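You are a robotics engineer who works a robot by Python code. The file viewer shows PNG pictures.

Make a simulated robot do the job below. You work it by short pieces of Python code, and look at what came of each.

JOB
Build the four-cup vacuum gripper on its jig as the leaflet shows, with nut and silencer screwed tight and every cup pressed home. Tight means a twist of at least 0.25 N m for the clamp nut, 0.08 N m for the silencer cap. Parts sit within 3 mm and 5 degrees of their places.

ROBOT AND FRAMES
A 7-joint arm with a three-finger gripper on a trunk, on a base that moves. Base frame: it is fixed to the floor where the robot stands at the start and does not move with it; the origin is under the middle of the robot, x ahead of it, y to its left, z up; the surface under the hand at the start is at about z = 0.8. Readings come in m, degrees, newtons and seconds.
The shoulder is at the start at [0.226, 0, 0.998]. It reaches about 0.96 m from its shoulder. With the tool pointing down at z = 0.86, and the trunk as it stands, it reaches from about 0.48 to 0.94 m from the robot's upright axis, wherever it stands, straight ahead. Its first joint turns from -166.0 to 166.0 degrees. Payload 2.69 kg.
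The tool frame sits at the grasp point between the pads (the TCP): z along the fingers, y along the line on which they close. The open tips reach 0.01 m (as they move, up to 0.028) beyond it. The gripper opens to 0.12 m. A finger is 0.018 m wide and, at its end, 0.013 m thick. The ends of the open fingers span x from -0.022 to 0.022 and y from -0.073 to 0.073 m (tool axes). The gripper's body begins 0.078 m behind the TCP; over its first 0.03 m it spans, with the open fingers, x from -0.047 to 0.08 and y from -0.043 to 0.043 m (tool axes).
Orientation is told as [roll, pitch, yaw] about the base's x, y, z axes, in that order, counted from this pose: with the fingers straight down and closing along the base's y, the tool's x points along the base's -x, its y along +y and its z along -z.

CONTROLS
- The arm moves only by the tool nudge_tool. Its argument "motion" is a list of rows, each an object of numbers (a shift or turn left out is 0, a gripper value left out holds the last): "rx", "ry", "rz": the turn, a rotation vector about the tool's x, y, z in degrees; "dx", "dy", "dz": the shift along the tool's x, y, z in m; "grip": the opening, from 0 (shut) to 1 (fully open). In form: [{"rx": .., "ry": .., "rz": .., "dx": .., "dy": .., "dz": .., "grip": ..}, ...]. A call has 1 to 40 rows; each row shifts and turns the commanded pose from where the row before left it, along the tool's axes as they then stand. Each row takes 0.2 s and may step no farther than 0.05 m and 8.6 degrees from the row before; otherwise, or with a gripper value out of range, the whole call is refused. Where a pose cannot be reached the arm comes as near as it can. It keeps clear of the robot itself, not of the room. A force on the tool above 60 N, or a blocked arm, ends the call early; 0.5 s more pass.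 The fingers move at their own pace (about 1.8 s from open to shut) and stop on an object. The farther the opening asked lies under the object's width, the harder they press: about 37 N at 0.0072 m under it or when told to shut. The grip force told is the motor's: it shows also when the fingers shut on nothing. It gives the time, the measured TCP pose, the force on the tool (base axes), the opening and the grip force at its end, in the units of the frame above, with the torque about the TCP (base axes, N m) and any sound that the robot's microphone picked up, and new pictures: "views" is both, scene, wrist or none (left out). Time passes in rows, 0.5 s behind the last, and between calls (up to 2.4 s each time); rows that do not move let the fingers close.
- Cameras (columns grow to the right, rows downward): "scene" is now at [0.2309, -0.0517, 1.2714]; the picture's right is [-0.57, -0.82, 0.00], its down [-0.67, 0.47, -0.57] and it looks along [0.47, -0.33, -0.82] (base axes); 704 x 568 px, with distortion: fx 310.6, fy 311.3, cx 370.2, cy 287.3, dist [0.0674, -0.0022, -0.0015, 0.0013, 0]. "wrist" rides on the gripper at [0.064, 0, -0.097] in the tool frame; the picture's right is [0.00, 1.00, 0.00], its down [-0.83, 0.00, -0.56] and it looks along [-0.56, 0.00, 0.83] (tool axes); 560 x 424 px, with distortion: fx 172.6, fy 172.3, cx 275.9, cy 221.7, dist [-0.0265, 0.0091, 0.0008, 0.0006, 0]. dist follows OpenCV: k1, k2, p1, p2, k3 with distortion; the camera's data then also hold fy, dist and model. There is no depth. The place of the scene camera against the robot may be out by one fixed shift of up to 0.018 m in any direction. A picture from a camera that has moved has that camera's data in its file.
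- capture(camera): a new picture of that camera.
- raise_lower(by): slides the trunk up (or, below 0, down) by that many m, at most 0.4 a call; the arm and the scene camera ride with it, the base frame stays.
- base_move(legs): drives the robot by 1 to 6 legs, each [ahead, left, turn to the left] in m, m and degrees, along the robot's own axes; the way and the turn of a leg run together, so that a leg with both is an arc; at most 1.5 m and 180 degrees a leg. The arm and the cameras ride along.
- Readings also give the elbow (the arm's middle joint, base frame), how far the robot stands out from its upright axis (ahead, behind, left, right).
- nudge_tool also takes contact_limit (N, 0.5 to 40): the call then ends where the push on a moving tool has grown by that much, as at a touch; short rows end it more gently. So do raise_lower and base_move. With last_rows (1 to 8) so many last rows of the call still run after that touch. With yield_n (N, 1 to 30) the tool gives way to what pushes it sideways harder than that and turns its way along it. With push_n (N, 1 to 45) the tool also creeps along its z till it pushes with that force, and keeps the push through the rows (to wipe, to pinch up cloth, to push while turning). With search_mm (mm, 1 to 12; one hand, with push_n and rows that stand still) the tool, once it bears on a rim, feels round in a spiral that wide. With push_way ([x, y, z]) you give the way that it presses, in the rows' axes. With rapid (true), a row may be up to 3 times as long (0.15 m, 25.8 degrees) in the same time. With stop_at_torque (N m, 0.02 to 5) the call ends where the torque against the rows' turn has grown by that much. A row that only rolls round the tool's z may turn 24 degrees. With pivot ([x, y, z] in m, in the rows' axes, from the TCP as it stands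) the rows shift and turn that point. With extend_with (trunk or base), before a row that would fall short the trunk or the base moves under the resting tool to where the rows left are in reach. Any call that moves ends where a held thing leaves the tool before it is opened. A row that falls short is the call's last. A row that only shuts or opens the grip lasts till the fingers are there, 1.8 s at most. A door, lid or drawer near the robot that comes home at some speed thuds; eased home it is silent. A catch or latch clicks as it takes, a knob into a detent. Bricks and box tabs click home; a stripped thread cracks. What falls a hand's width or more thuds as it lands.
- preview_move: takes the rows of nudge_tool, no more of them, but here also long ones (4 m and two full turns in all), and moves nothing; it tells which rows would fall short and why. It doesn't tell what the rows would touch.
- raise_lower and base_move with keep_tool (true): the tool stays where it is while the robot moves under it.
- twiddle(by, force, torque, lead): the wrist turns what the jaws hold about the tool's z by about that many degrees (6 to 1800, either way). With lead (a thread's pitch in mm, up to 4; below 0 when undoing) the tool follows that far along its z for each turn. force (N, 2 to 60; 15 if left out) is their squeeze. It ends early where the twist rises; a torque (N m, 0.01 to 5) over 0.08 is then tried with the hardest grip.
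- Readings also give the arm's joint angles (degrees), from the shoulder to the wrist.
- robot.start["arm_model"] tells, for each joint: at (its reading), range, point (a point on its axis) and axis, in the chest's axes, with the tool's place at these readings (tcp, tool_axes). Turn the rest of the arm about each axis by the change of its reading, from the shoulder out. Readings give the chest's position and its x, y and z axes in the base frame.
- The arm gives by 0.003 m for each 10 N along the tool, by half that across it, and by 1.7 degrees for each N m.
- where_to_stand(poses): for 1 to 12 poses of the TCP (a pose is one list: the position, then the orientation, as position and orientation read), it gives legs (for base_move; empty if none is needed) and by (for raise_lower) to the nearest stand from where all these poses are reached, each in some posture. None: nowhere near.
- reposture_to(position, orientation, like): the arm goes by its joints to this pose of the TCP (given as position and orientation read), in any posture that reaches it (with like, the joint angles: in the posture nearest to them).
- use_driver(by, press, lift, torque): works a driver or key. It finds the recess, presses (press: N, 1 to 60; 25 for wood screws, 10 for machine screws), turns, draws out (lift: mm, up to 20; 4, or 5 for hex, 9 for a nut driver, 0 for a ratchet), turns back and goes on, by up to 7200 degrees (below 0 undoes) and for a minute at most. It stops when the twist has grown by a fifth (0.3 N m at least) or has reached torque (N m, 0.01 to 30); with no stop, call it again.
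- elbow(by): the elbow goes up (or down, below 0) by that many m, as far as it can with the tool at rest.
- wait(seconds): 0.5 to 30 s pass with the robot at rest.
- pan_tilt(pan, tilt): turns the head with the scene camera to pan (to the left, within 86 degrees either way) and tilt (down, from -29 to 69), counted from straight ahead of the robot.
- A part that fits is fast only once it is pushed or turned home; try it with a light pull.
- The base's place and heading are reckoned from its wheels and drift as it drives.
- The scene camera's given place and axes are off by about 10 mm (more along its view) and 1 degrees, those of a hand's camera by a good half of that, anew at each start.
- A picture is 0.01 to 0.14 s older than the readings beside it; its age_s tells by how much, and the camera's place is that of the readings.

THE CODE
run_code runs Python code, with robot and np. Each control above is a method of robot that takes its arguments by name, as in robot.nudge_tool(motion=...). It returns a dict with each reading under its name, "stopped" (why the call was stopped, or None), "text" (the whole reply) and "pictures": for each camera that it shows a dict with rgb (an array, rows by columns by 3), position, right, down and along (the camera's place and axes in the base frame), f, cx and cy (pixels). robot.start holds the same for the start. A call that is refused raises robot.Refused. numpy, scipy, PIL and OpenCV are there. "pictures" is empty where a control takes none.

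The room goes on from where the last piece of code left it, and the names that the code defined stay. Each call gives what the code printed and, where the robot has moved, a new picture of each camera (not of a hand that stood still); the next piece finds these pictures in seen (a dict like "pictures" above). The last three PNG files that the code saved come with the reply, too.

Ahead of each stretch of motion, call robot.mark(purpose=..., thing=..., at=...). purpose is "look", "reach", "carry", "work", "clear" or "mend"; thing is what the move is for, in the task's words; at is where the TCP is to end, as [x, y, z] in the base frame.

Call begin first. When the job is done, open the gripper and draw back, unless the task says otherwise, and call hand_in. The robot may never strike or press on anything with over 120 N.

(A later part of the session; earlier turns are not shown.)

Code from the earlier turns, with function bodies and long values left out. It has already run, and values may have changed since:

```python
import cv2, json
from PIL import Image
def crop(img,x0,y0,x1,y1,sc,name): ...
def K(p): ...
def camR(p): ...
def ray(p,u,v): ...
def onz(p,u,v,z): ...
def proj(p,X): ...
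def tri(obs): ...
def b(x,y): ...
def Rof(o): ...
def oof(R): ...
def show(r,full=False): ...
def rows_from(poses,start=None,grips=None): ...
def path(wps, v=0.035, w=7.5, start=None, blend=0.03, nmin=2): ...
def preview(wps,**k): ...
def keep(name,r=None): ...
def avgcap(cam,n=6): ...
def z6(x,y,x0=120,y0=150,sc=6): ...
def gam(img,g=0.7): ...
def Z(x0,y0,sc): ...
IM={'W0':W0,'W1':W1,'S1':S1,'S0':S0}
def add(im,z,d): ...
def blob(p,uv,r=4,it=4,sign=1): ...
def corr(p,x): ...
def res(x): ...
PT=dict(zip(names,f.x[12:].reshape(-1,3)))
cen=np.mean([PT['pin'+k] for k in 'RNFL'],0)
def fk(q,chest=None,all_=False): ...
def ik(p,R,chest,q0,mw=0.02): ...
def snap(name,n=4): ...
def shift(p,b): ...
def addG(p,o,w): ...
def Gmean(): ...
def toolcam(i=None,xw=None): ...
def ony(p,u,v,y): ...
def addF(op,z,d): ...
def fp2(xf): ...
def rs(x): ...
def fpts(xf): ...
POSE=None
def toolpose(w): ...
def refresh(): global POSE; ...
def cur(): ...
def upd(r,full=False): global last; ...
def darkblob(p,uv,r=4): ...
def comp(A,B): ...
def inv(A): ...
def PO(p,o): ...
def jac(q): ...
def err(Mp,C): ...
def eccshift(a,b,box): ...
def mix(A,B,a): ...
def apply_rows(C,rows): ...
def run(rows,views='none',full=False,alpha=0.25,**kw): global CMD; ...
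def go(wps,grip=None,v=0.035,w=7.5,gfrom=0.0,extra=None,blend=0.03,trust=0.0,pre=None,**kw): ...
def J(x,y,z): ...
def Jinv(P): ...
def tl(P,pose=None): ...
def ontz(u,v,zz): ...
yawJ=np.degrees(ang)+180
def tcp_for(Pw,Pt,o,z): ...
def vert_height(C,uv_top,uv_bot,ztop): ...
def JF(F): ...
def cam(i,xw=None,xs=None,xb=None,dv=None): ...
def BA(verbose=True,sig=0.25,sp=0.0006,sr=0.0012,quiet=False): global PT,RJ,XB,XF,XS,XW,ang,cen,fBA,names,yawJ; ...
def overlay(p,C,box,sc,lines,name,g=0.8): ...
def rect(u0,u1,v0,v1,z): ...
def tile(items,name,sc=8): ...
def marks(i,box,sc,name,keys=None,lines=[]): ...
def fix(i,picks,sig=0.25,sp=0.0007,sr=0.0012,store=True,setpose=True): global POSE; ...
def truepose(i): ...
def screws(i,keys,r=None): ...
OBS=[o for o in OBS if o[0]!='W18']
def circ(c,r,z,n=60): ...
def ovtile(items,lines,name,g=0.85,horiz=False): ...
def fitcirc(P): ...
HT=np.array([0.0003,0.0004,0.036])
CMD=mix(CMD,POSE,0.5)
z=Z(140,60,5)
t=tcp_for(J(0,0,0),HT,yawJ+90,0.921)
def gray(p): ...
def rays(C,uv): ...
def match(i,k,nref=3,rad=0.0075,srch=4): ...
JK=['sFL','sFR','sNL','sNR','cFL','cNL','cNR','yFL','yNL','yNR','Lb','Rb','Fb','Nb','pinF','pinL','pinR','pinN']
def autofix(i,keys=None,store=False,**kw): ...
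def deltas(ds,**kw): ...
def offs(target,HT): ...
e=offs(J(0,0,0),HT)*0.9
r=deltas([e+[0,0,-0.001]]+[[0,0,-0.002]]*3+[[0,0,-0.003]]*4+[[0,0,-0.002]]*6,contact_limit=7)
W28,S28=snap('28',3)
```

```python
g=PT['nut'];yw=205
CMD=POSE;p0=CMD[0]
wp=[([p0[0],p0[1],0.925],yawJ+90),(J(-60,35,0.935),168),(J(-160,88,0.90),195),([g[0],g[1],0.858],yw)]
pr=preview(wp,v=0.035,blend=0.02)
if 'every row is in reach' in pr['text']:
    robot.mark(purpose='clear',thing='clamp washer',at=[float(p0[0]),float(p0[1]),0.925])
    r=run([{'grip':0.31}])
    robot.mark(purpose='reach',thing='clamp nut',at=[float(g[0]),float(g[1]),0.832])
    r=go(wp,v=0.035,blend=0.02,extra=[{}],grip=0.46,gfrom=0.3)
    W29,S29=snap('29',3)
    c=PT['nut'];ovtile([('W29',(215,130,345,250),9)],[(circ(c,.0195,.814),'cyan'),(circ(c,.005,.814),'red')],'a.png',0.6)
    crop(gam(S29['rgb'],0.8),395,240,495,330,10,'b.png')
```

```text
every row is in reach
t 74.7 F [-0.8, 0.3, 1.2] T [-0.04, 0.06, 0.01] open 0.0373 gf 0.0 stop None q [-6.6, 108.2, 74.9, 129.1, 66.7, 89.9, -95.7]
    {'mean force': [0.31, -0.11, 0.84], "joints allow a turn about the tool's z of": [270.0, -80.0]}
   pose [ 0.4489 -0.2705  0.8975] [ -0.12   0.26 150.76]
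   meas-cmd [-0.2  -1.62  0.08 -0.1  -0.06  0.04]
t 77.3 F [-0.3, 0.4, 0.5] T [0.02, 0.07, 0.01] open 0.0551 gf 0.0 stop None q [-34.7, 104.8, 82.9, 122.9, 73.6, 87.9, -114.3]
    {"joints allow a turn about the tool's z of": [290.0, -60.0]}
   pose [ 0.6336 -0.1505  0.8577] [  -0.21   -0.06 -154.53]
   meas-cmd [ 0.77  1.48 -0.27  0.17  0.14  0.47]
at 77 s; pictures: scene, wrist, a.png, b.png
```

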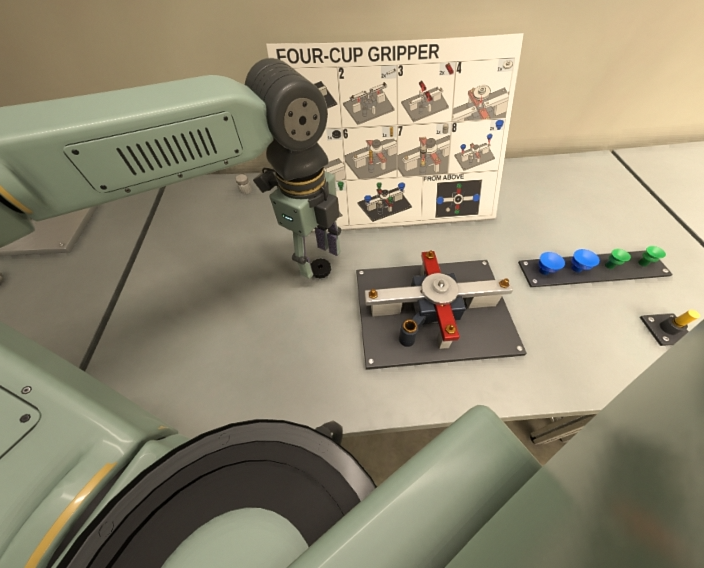

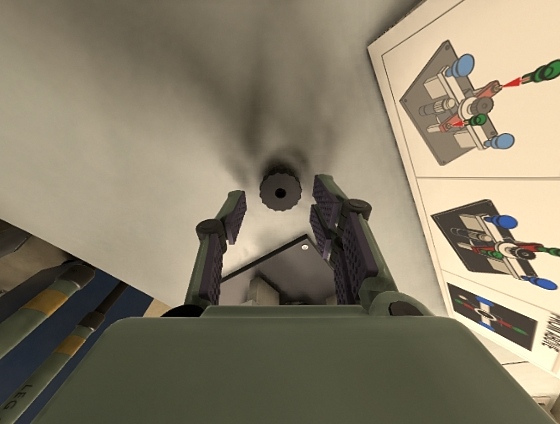

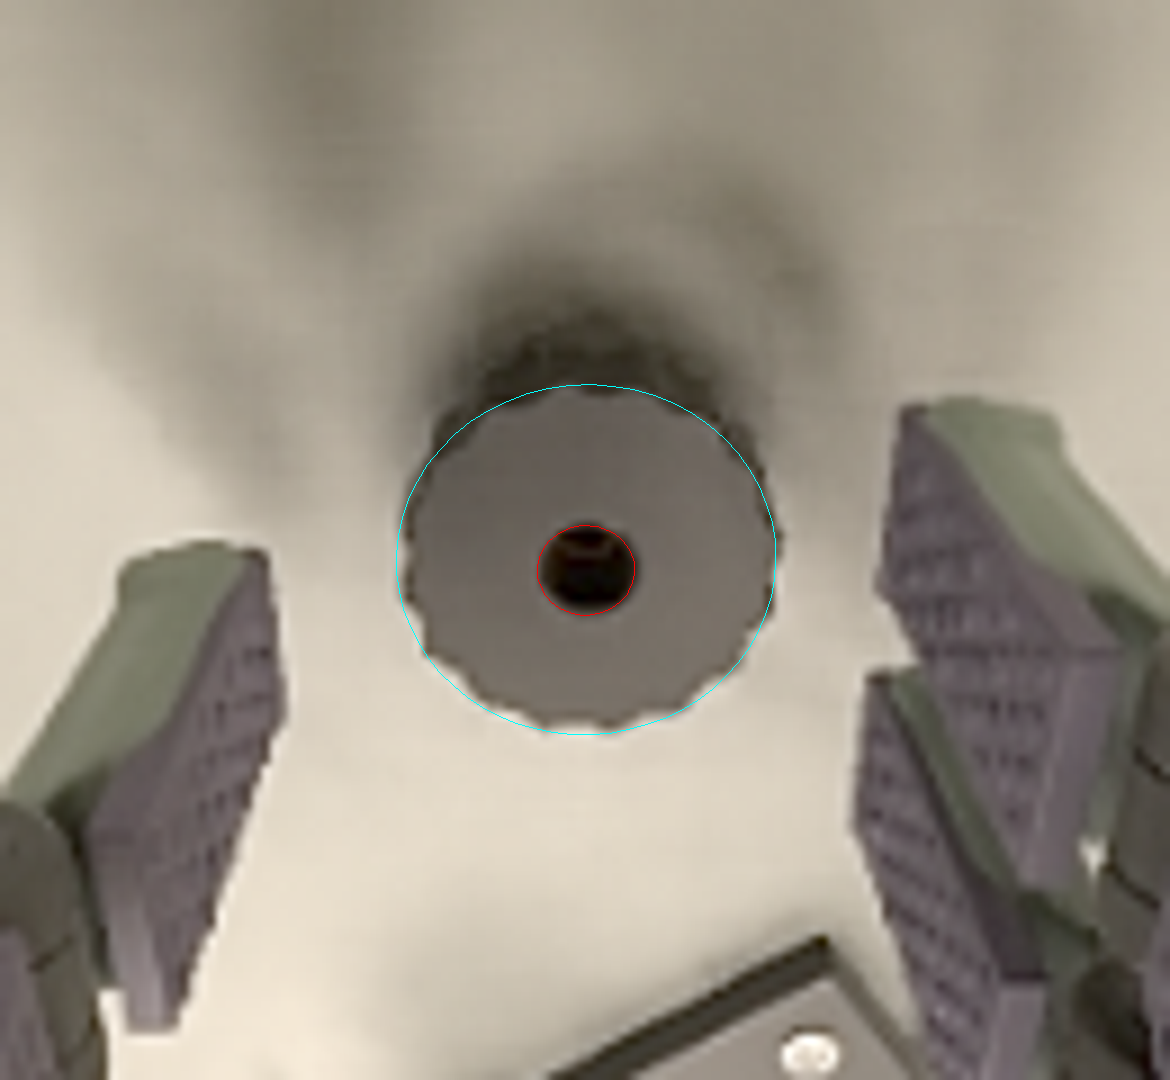

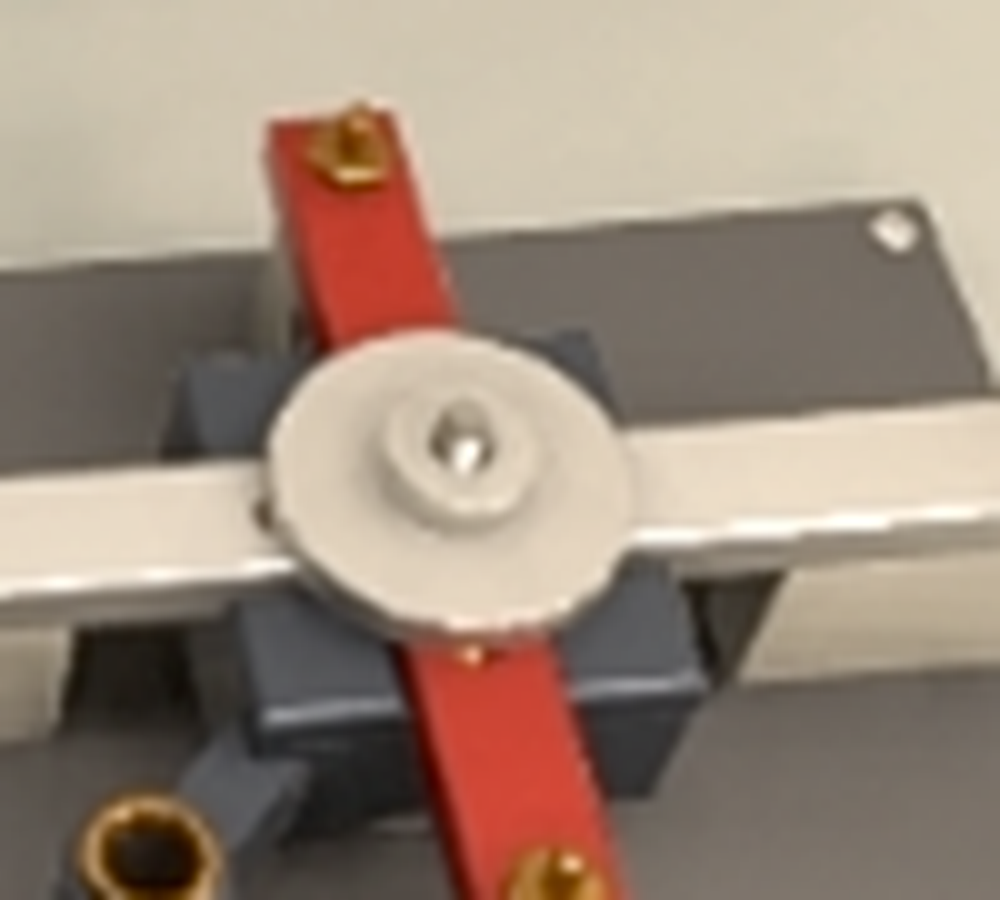

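```python
z=Z(215,130,9);g=onz(cam('W29'),*z(590,567),0.814);print(g,tl(g))
r=go([([g[0],g[1],0.832],-155)],v=0.007,trust=0.7,contact_limit=5)
if not r['stopped']: r=run([{'grip':0.2},{}])
W30,S30=snap('30',3)
crop(gam(W30['rgb'],0.6),225,150,335,250,10,'a.png')
```

```text
[ 0.6334 -0.1522  0.814 ] [-0.0008  0.0016  0.0437]
t 78.9 F [-0.3, -0.4, 0.5] T [0.01, 0.0, -0.02] open 0.0551 gf 0.1 stop None q [-34.5, 103.1, 86.1, 123.9, 76.6, 85.7, -114.2]
    {"joints allow a turn about the tool's z of": [290.0, -60.0]}
   pose [ 0.6348 -0.1508  0.8318] [   0.07   -0.3  -155.2 ]
   meas-cmd [ 1.76  2.23 -0.34 -0.1   0.31  0.04]
t 80.1 F [0.3, -0.2, 0.0] T [-0.03, -0.01, -0.02] open 0.0386 gf 37.3 stop None q [-34.5, 103.1, 86.1, 123.9, 76.6, 85.7, -114.2]
    {'mean force': [-0.22, 0.12, 0.06], "joints allow a turn about the tool's z of": [290.0, -60.0]}
   pose [ 0.6347 -0.1508  0.8318] [   0.08   -0.3  -155.21]
   meas-cmd [ 1.22  1.67 -0.26 -0.08  0.23  0.03]
at 80 s; pictures: scene, wrist, a.png
```

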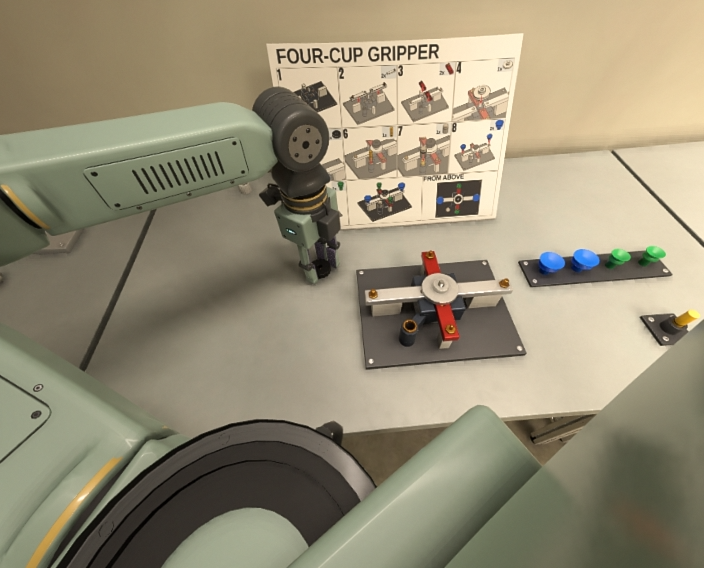

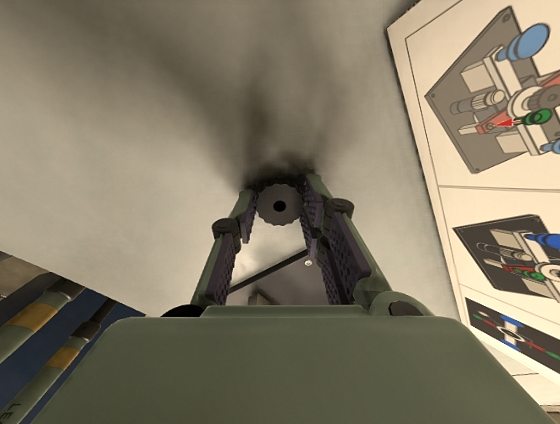

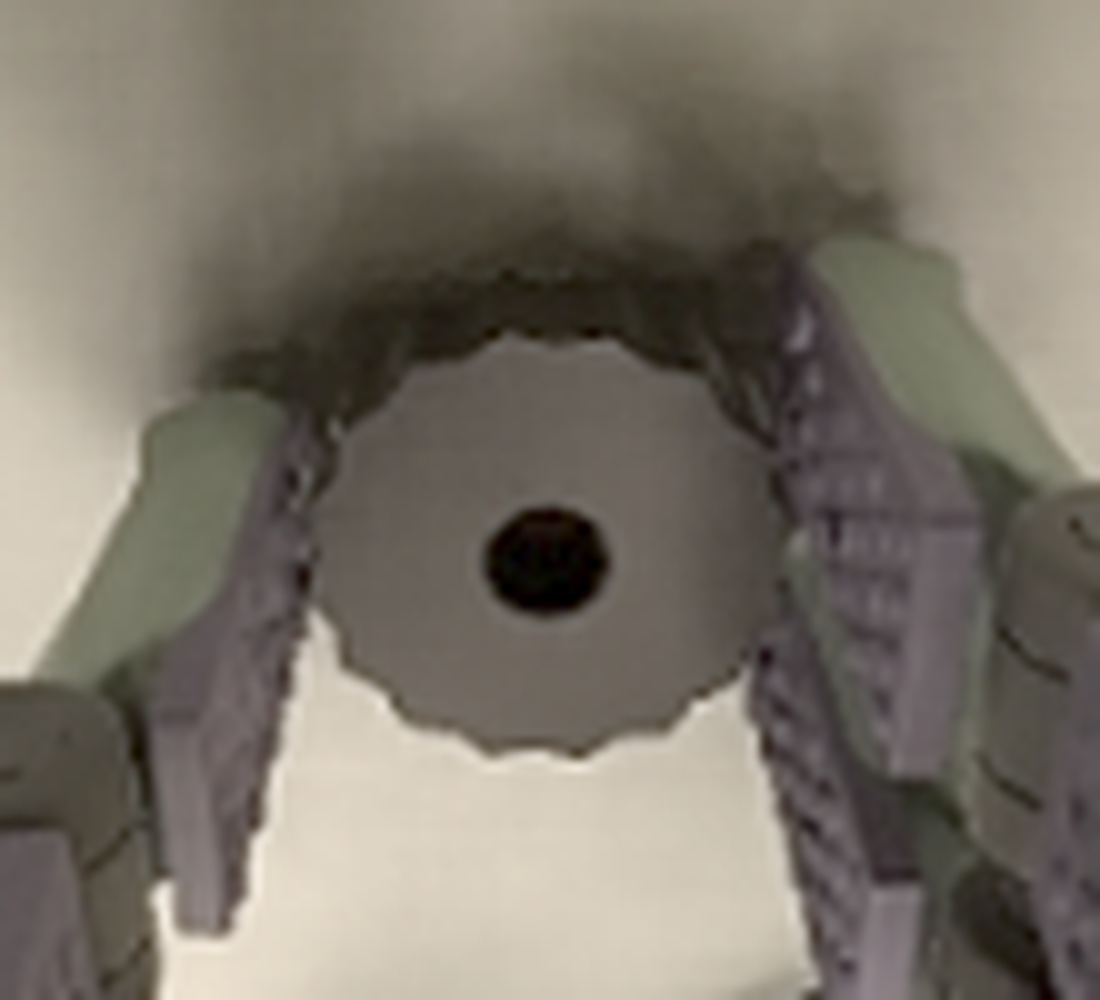

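```python
z=Z(225,150,10)
for zz in(0.0165,0.0178,0.019):
    c_,r_=fitcirc([ontz(*z(*xy),zz) for xy in[(508,335),(610,338),(405,375),(708,382),(488,758),(580,760),(405,725),(668,735),(340,668)]]);print(zz,c_*1e3,r_*1e3,ontz(*z(547,562),zz)*1e3)
HT=ontz(*z(547,562),0.0178);HT[2]=0.032
t=tcp_for(J(0,0,0),HT,205,0.923)
robot.mark(purpose='carry',thing='clamp nut',at=[float(t[0]),float(t[1]),0.912])
CMD=mix(CMD,POSE,0.3);p0=CMD[0]
r=go([([p0[0],p0[1],0.86],205),(J(-160,85,0.92),205),(J(-60,32,0.942),205),(J(-8,4,0.937),205),(t,205)],v=0.035,blend=0.02,extra=[{}])
W31,S31=snap('31',3);autofix('W31')
print(Jinv(POSE[0]+POSE[1]@HT),oof(POSE[1]),Jinv(CMD[0]+CMD[1]@HT),oof(CMD[1]))
marks('W31',(140,40,420,290),5,'a.png',keys=['Fb','Lb','Rb','Nb','sFL','sFR','sNL','sNR','port'])
im=Image.fromarray(W30['rgb'][0:320,400:560]).resize((640,1280),Image.LANCZOS).rotate(-90,expand=True);im.save('b.png')
```

```text
0.0165 [-0.1536  0.3183] 19.320950261380908 [ 0.0637  0.3313 16.5   ]
0.0178 [-0.8602  0.3441] 19.529462489905757 [-0.6404  0.3572 17.8   ]
0.019 [-1.5124  0.3678] 19.72193531623638 [-1.2905  0.381  19.    ]
t 82.7 F [0.3, 0.2, -0.9] T [-0.04, 0.02, 0.0] open 0.0386 gf 37.0 stop None q [-7.4, 112.2, 72.9, 127.4, 62.3, 89.4, -148.4]
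    {"joints allow a turn about the tool's z of": [330.0, -30.0]}
   pose [ 0.4494 -0.2691  0.9224] [  -0.14    0.08 -154.81]
   meas-cmd [-0.31 -0.87 -0.62  0.16 -0.01  0.19]
fix W31 [-0.88 -0.05  0.54] [-0.    0.03  0.03] res {'sFR': [-0.0, -0.0], 'sNL': [-0.0, 0.1], 'sNR': [-0.1, 0.1], 'cFL': [0.1, -0.0]}
[  1.4  -0.7 891. ] [  -0.1538    0.0501 -154.7825] [  0.2   0.  890.8] [  -0.0358    0.0197 -154.9522]
at 83 s; pictures: scene, wrist, a.png, b.png
```

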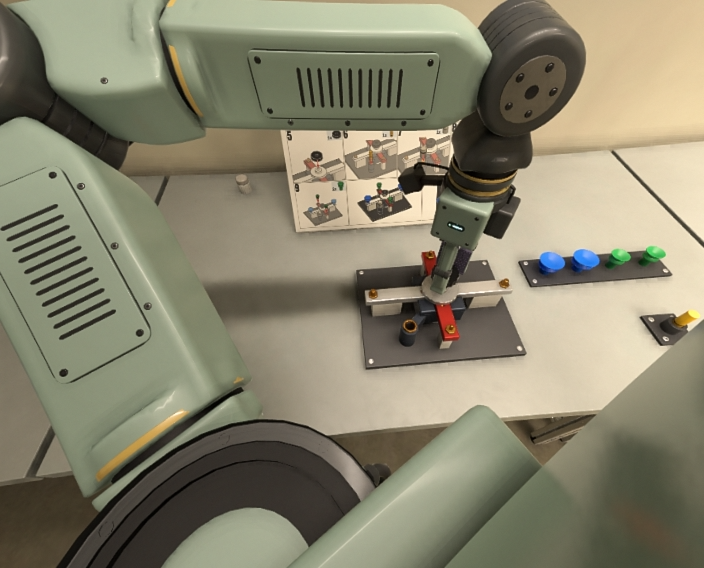

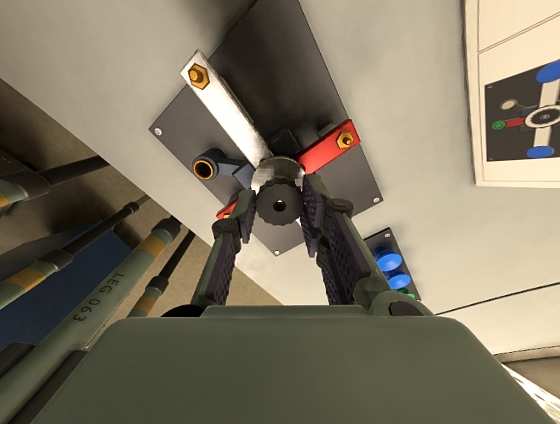

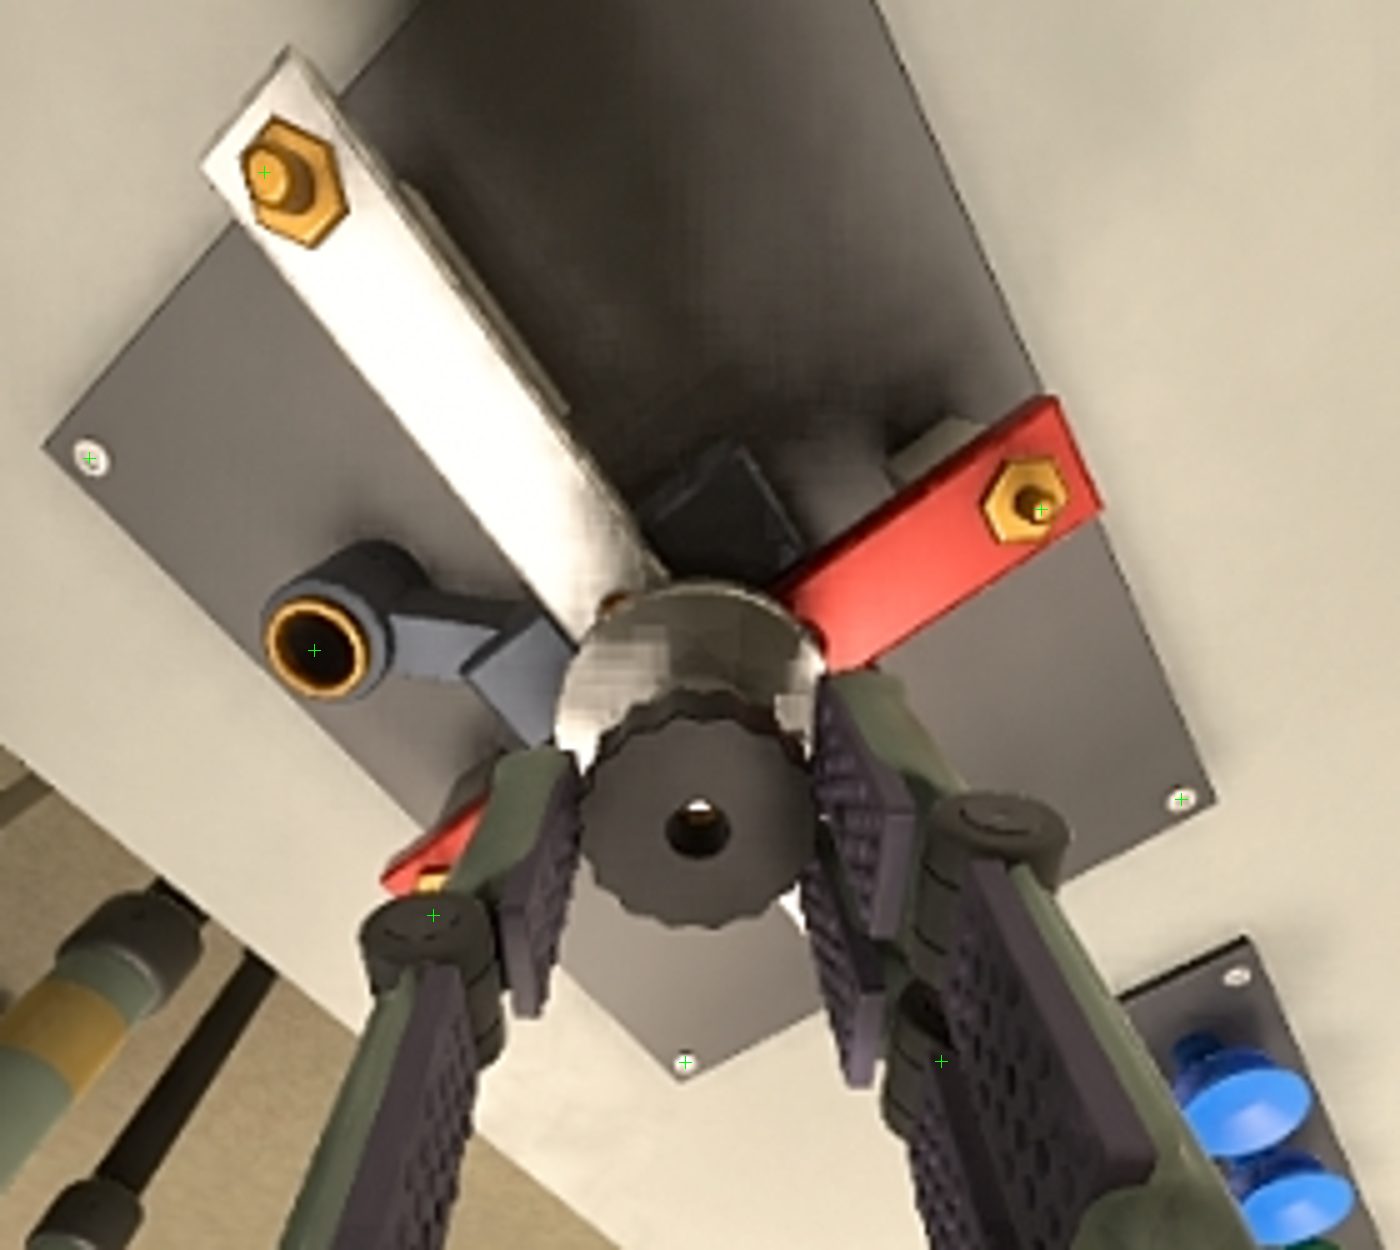

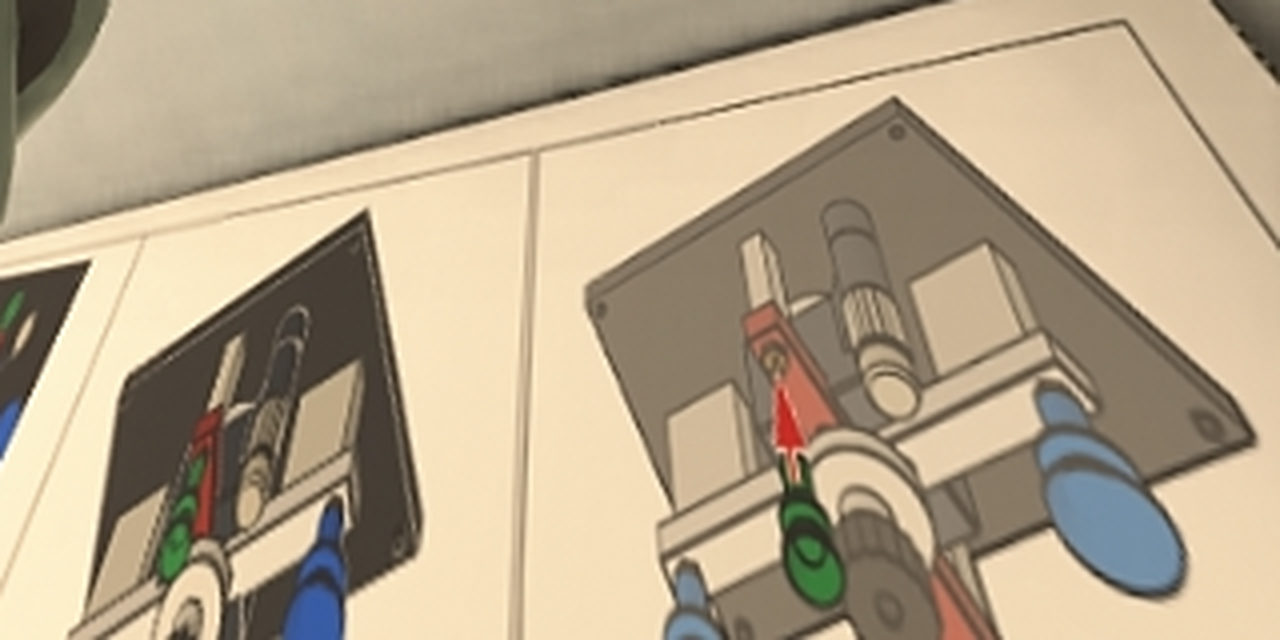

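```python
z=Z(140,40,5);pk={k:match('W31',k) for k in['sFR','sNL','sNR','cFL']};pk.update(Lb=z(268,175),Fb=z(1041,510),port=z(316,649))
fix('W31',pk);HT=np.array([-0.0003,0.00035,0.032])
print(Jinv(POSE[0]+POSE[1]@HT))
e=offs(J(0,0,0),HT)*0.9
r=deltas([e+[0,0,-0.002]]+[[0,0,-0.002]]*3+[[0,0,-0.0015]]*7,contact_limit=5)
W32,S32=snap('32',3);autofix('W32')
print(JF(r['ft_force']),Jinv(POSE[0]+POSE[1]@HT),POSE[0],oof(POSE[1]))
crop(gam(W32['rgb'],0.6),225,150,335,250,10,'a.png')
crop(gam(S32['rgb'],0.8),395,240,495,330,10,'b.png')
```

```text
fix W31 [-0.82  0.1   0.91] [0.   0.02 0.04] res {'sFR': [-0.1, 0.0], 'sNL': [0.3, 0.2], 'sNR': [-0.0, -0.0], 'cFL': [-0.1, -0.0], 'Lb': [-0.2, -0.1], 'Fb': [0.1, -0.0], 'port': [0.0, 0.3]}
[  0.9  -0.5 891.3]
t 84.6 F [1.6, -0.2, 0.5] T [-0.1, -0.01, 0.02] open 0.0386 gf 37.0 stop stopped in row 7: the force on the tool changed by as much as was asked; the commanded pose now lies on the row's line, as far along as the tool got q [-7.6, 111.8, 73.9, 128.0, 63.2, 88.6, -148.4]
    {"joints allow a turn about the tool's z of": [330.0, -30.0], 'stopped in row 7': "the force on the tool changed by as much as was asked; the commanded pose now lies on the row's line, as far along as the tool got"}
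   pose [ 0.4515 -0.2684  0.9157] [  -0.08    0.1  -154.72]
fix W32 [-1.69 -0.53 -0.76] [-0.03  0.02 -0.03] res {'sFR': [-0.1, 0.1], 'sNL': [0.6, 0.2], 'sNR': [-0.1, -0.1], 'cFL': [-0.1, 0.1], 'Lb': [-0.1, -0.1], 'Fb': [0.1, 0.0]}
[-0.6  1.5  0.5] [  0.4   0.5 882.9] [ 0.4497 -0.269   0.9149] [  -0.0657    0.0664 -154.7549]
at 85 s; pictures: scene, wrist, a.png, b.png
```

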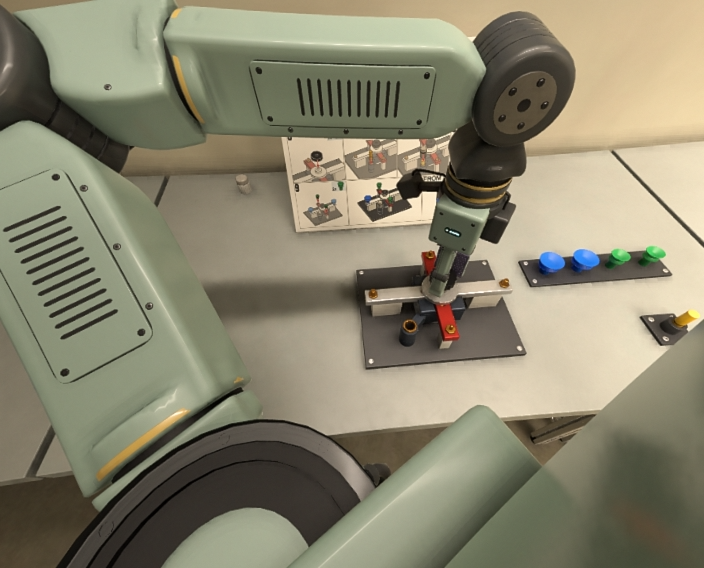

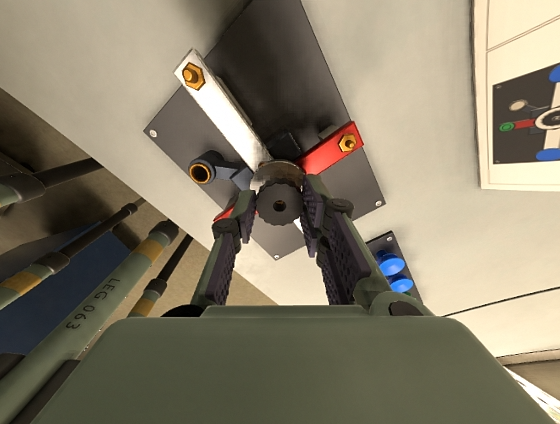

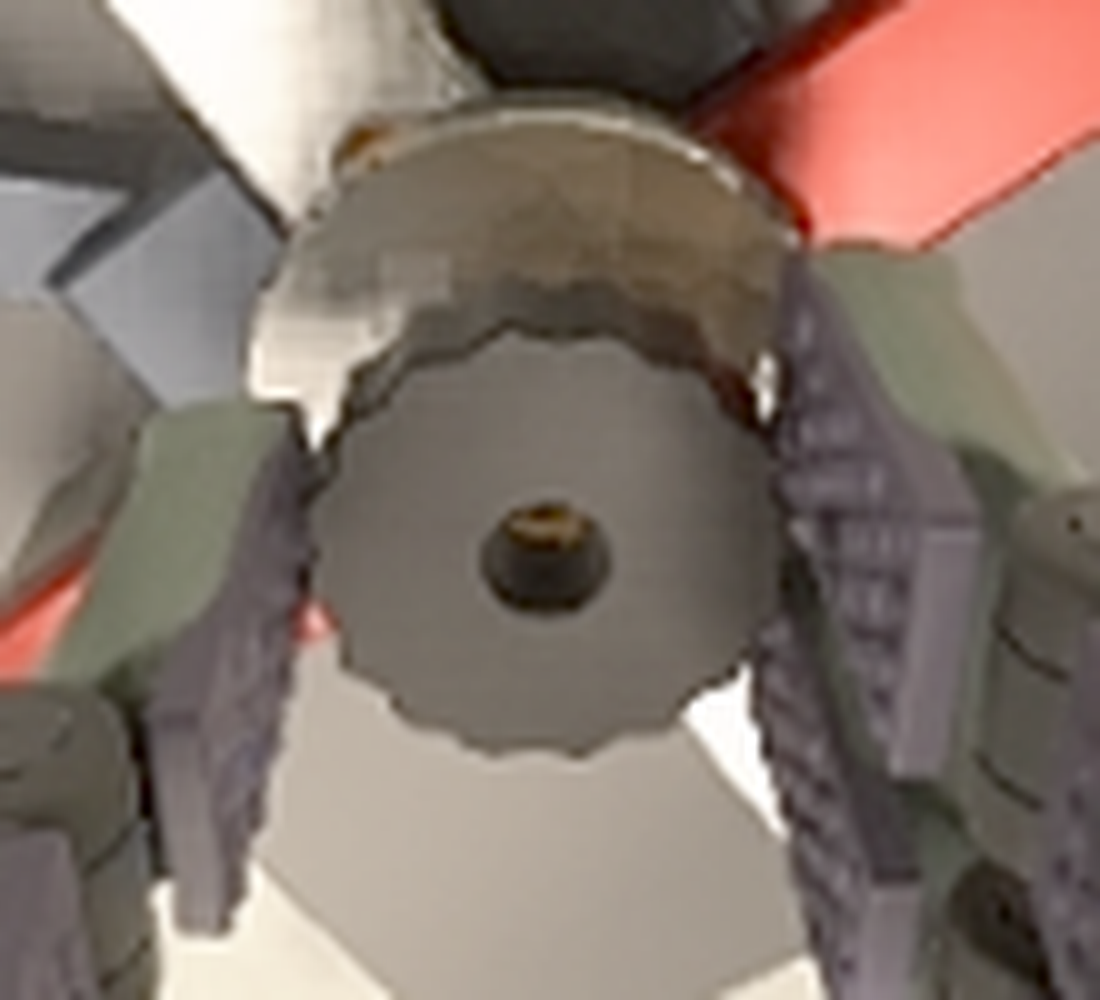

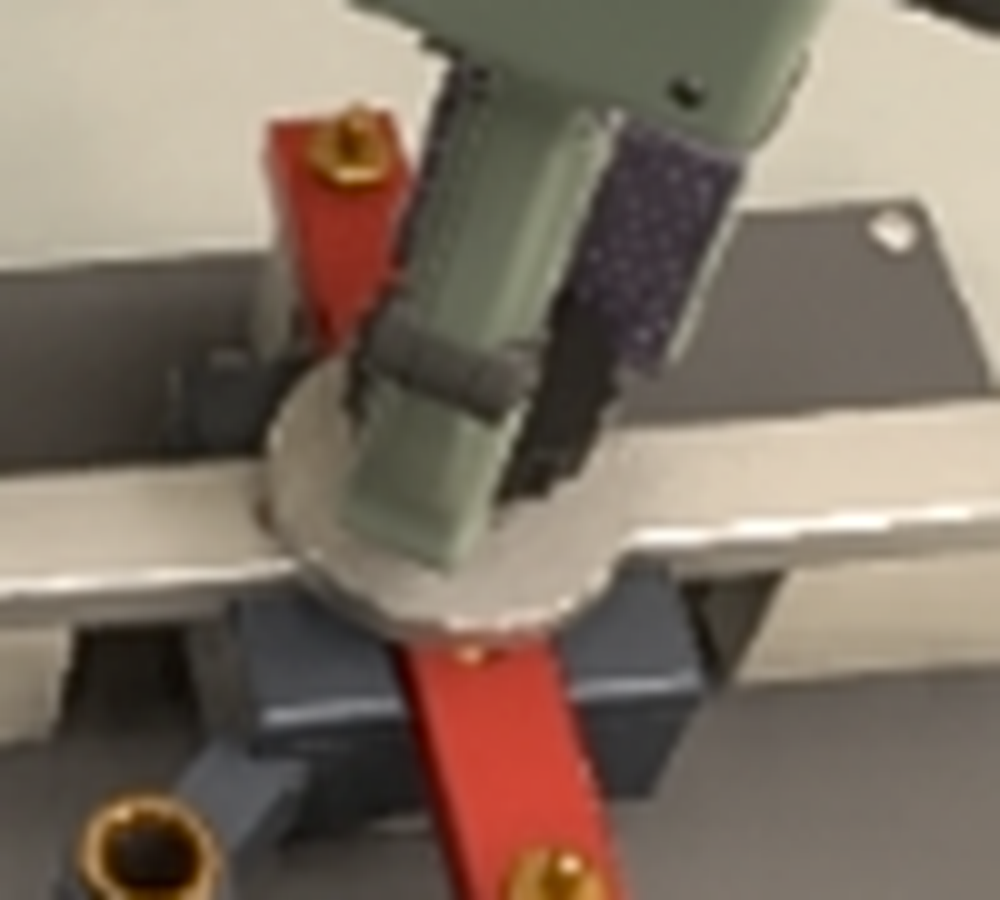

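```python
robot.mark(purpose='work',thing='clamp nut',at=[float(cen[0]),float(cen[1]),0.908])
r=run([{'rz':8}]+[{'rz':15}]*14+[{'rz':8}],push_n=6,stop_at_torque=0.15,full=True)
W33,S33=snap('33',3);autofix('W33')
print(JF(r['ft_force']),Jinv(POSE[0]+POSE[1]@HT),POSE[0],oof(POSE[1]))
crop(gam(W33['rgb'],0.6),225,150,335,250,10,'a.png')
crop(gam(S33['rgb'],0.8),395,240,495,330,10,'b.png')
```

```text
clock: 88.2
position: [0.4499, -0.2695, 0.9147]
orientation: [-0.3, -0.5, -20.6]
ft_force: [4.4, -6.0, 4.2]
ft_torque: [-0.09, -0.02, 0.04]
opening: 0.0386
grip_force: 36.7
joint angles: [2.9, 85.5, 61.6, 128.3, 75.8, 114.8, 67.5]
elbow: [0.646, -0.0102, 0.9885]
joints allow a turn about the tool's z of: [100.0, -250.0]
trunk travel left (down, up): [-0.578, 0.035]
robot x, y, heading: [0.0579, 0.0404, 0.1]
stands out: [0.654, 0.306, 0.306, 0.359]
chest position: [0.1854, 0.0396, 1.0006]
chest axes: [[1.0, -0.0003, 0.0], [0.0003, 1.0, 0.0002], [0.0, -0.0002, 1.0]]
head pan, tilt: [-34.6, 55.1]
   pose [ 0.4497 -0.268   0.914 ] [ -0.36  -0.52 -20.57]
fix W33 [-0.67 -0.68 -0.6 ] [-0.02  0.04  0.61] res {'sFR': [0.1, 0.1], 'sNL': [-0.2, -0.1], 'sNR': [-0.2, -0.2], 'cFL': [0.2, 0.1], 'cNL': [0.2, 0.1]}
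[3.1 6.8 4.2] [ -0.8   0.1 881.4] [ 0.4492 -0.2681  0.9134] [ -0.3878  -0.4893 -19.9615]
at 88 s; pictures: scene, wrist, a.png, b.png
```

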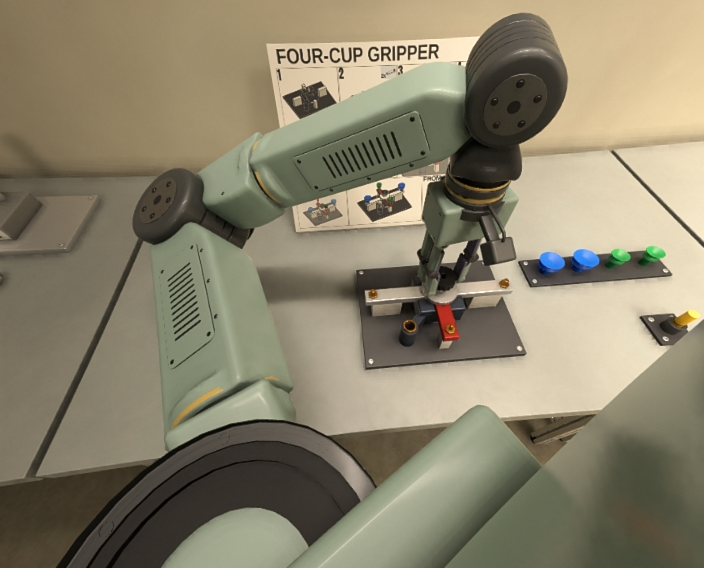

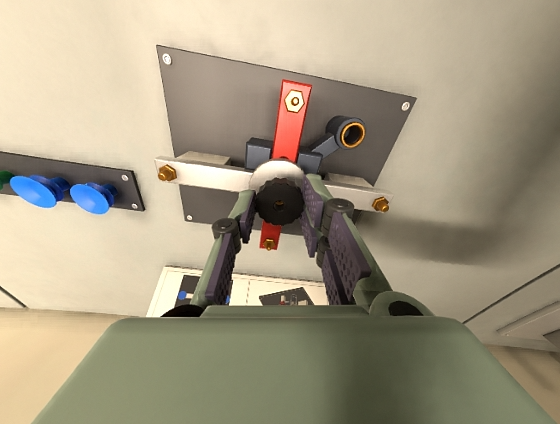

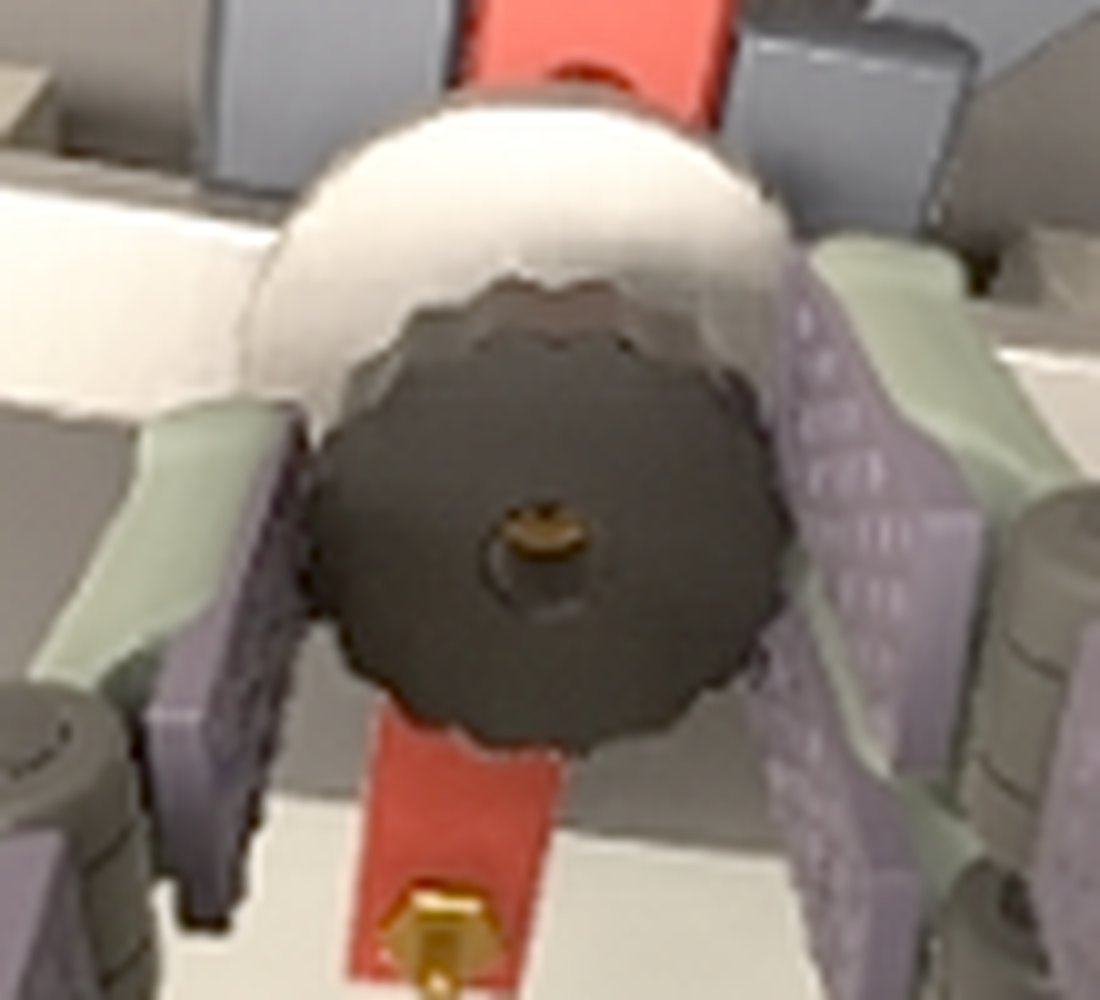

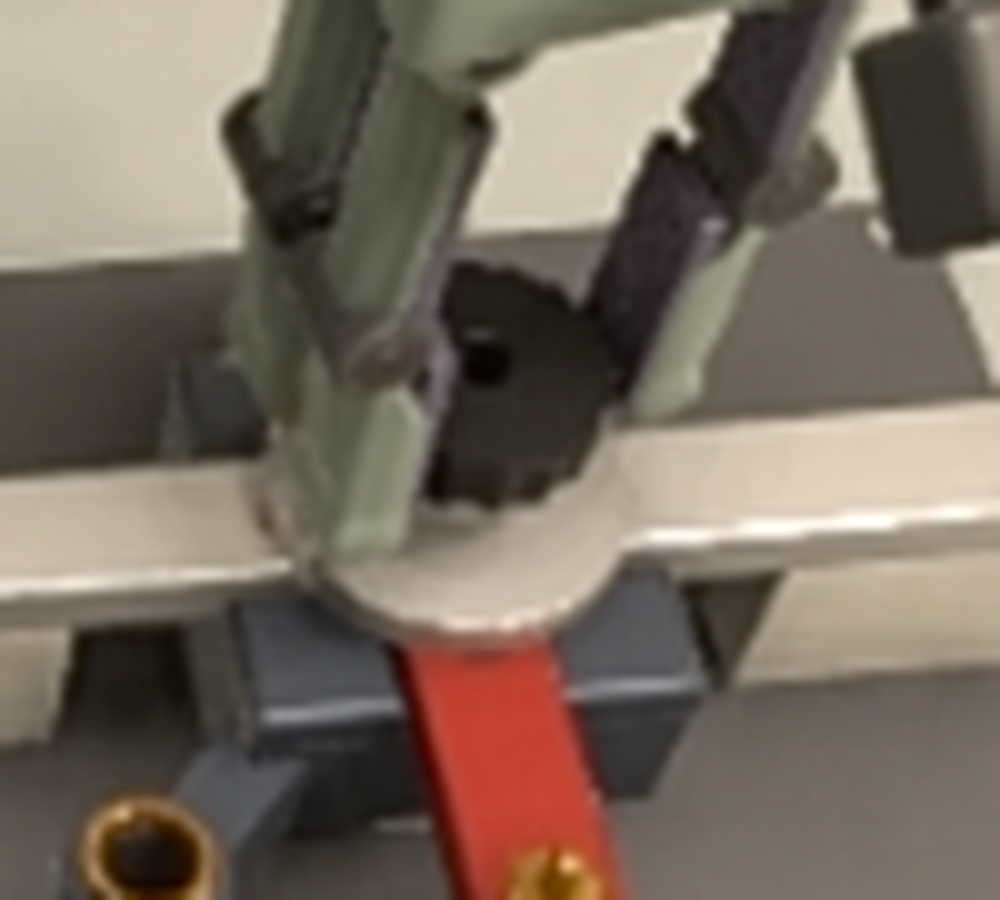

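```python
W33b,_=snap('33b',3);print(eccshift(W33,W33b,(150,40,230,130)))
marks('W33b',(140,35,430,265),5,'a.png',keys=['Fb','Lb','Rb','Nb','sFL','sFR','sNL','sNR','port'])
```

```text
(0.9999412141708356, array([-0.0081, -0.0153], dtype=float32))
at 88 s; pictures: a.png
```

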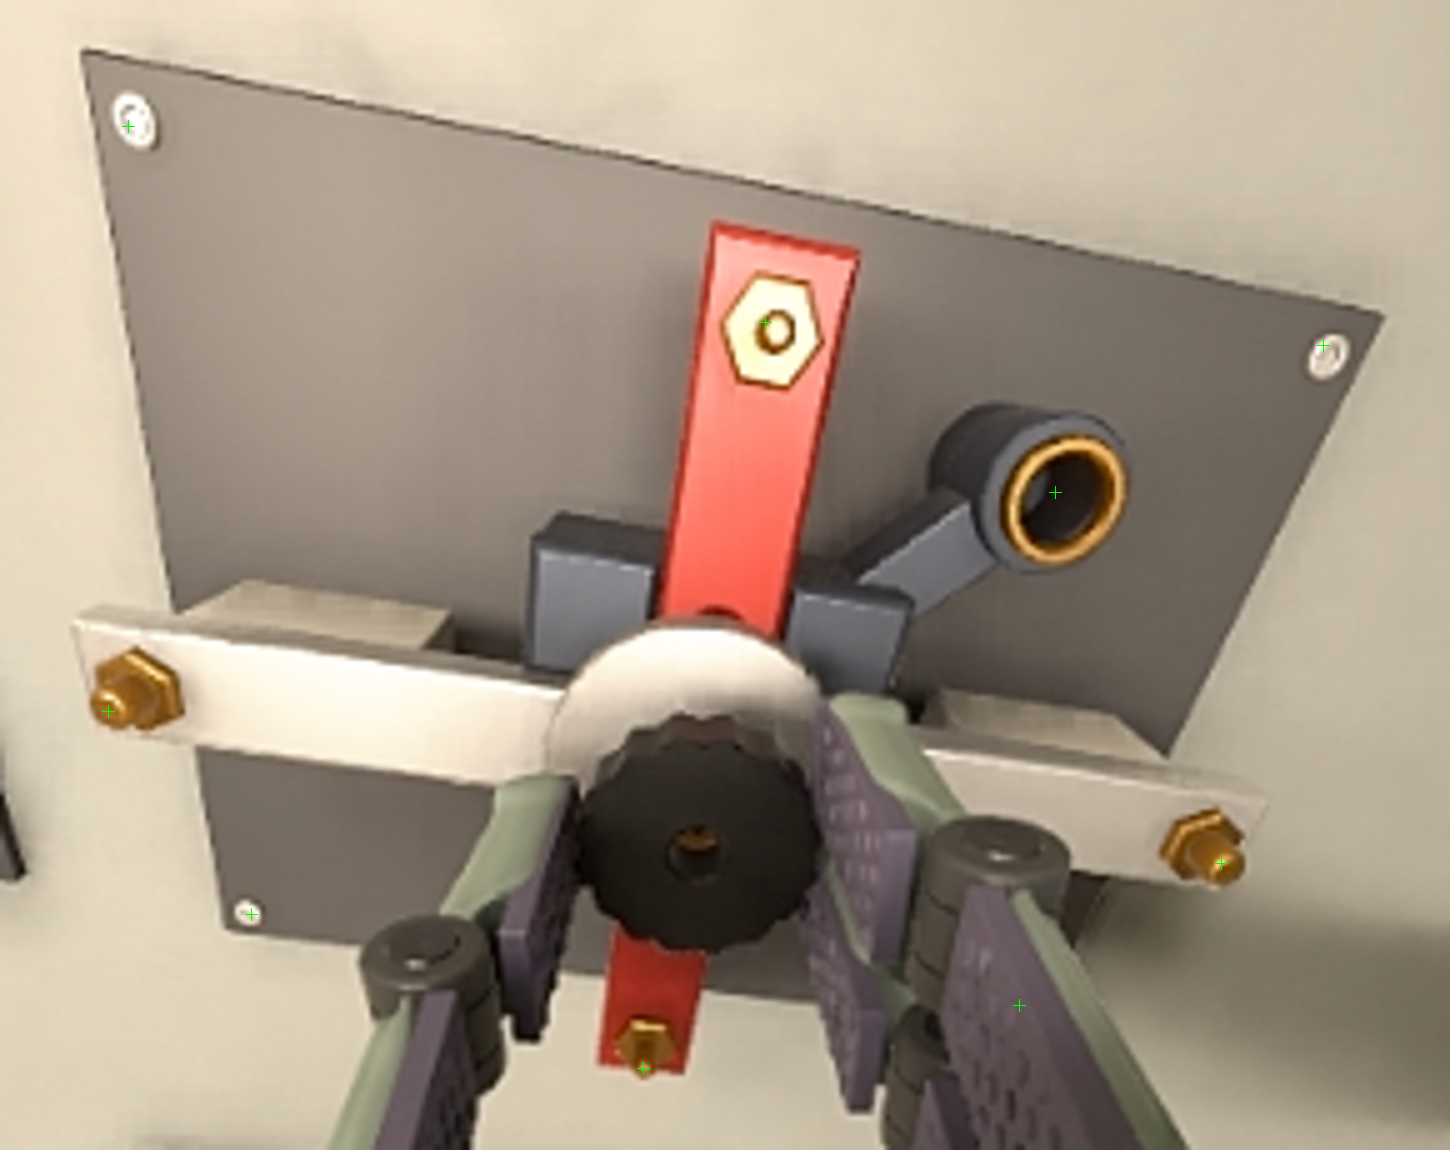

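```python
z=Z(140,35,5)
fix('W33b',dict(sNR=z(134,121),sNL=z(1328,357),sFR=z(247,913),Nb=z(775,330),Rb=z(109,706),Lb=z(1222,865),Fb=z(644,1067),port=z(1064,499)),sr=0.01)
NOBA={'W33b'}
print(Jinv(POSE[0]+POSE[1]@HT),oof(POSE[1]))
e=POSE[1].T@(np.array([4.4,-6.0,0])*0.00015)
r=run([{'dx':float(e[0]),'dy':float(e[1]),'rz':8}]+[{'rz':15}]*4+[{'rz':8},{},{}],push_n=5,stop_at_torque=0.15)
W34,S34=snap('34',3);autofix('W34')
print(JF(r['ft_force']),Jinv(POSE[0]+POSE[1]@HT),POSE[0],oof(POSE[1]),r['elbow'])
crop(gam(W34['rgb'],0.6),225,150,335,250,10,'a.png')
```

```text
fix W33b [-0.53 -1.42 -0.24] [0.11 0.06 0.64] res {'sNR': [0.2, -0.1], 'sNL': [-0.2, -0.3], 'sFR': [0.3, -0.1], 'Nb': [0.0, -0.9], 'Rb': [0.1, 0.3], 'Lb': [0.0, 1.1], 'Fb': [-0.2, 0.6], 'port': [-0.5, 0.0]}
[ -0.5   0.4 881.7] [ -0.2764  -0.429  -19.9359]
t 90.0 F [-0.2, 0.7, 2.3] T [-0.04, 0.1, 0.03] open 0.0386 gf 37.1 stop None q [3.7, 84.2, 60.9, 127.9, 75.9, 116.2, 143.1]
    {'mean force': [-0.35, -1.17, 5.11], "joints allow a turn about the tool's z of": [20.0, -330.0]}
   pose [ 0.45   -0.2679  0.9144] [ -0.09  -0.06 -96.52]
fix W34 [-0.26 -0.69 -1.08] [-0.05  0.03 -0.01] res {'sFL': [-0.1, 0.1], 'sFR': [-0.0, 0.1], 'sNR': [-0.1, -0.1], 'cFL': [-0.0, 0.3], 'cNL': [0.1, 0.1], 'Rb': [0.4, -0.2]}
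[-0.5 -0.5  2.3] [ -0.1   0.6 881.4] [ 0.4497 -0.2686  0.9134] [ -0.1196  -0.1127 -96.5317] [0.6421, -0.0128, 0.9827]
at 90 s; pictures: scene, wrist, a.png
```

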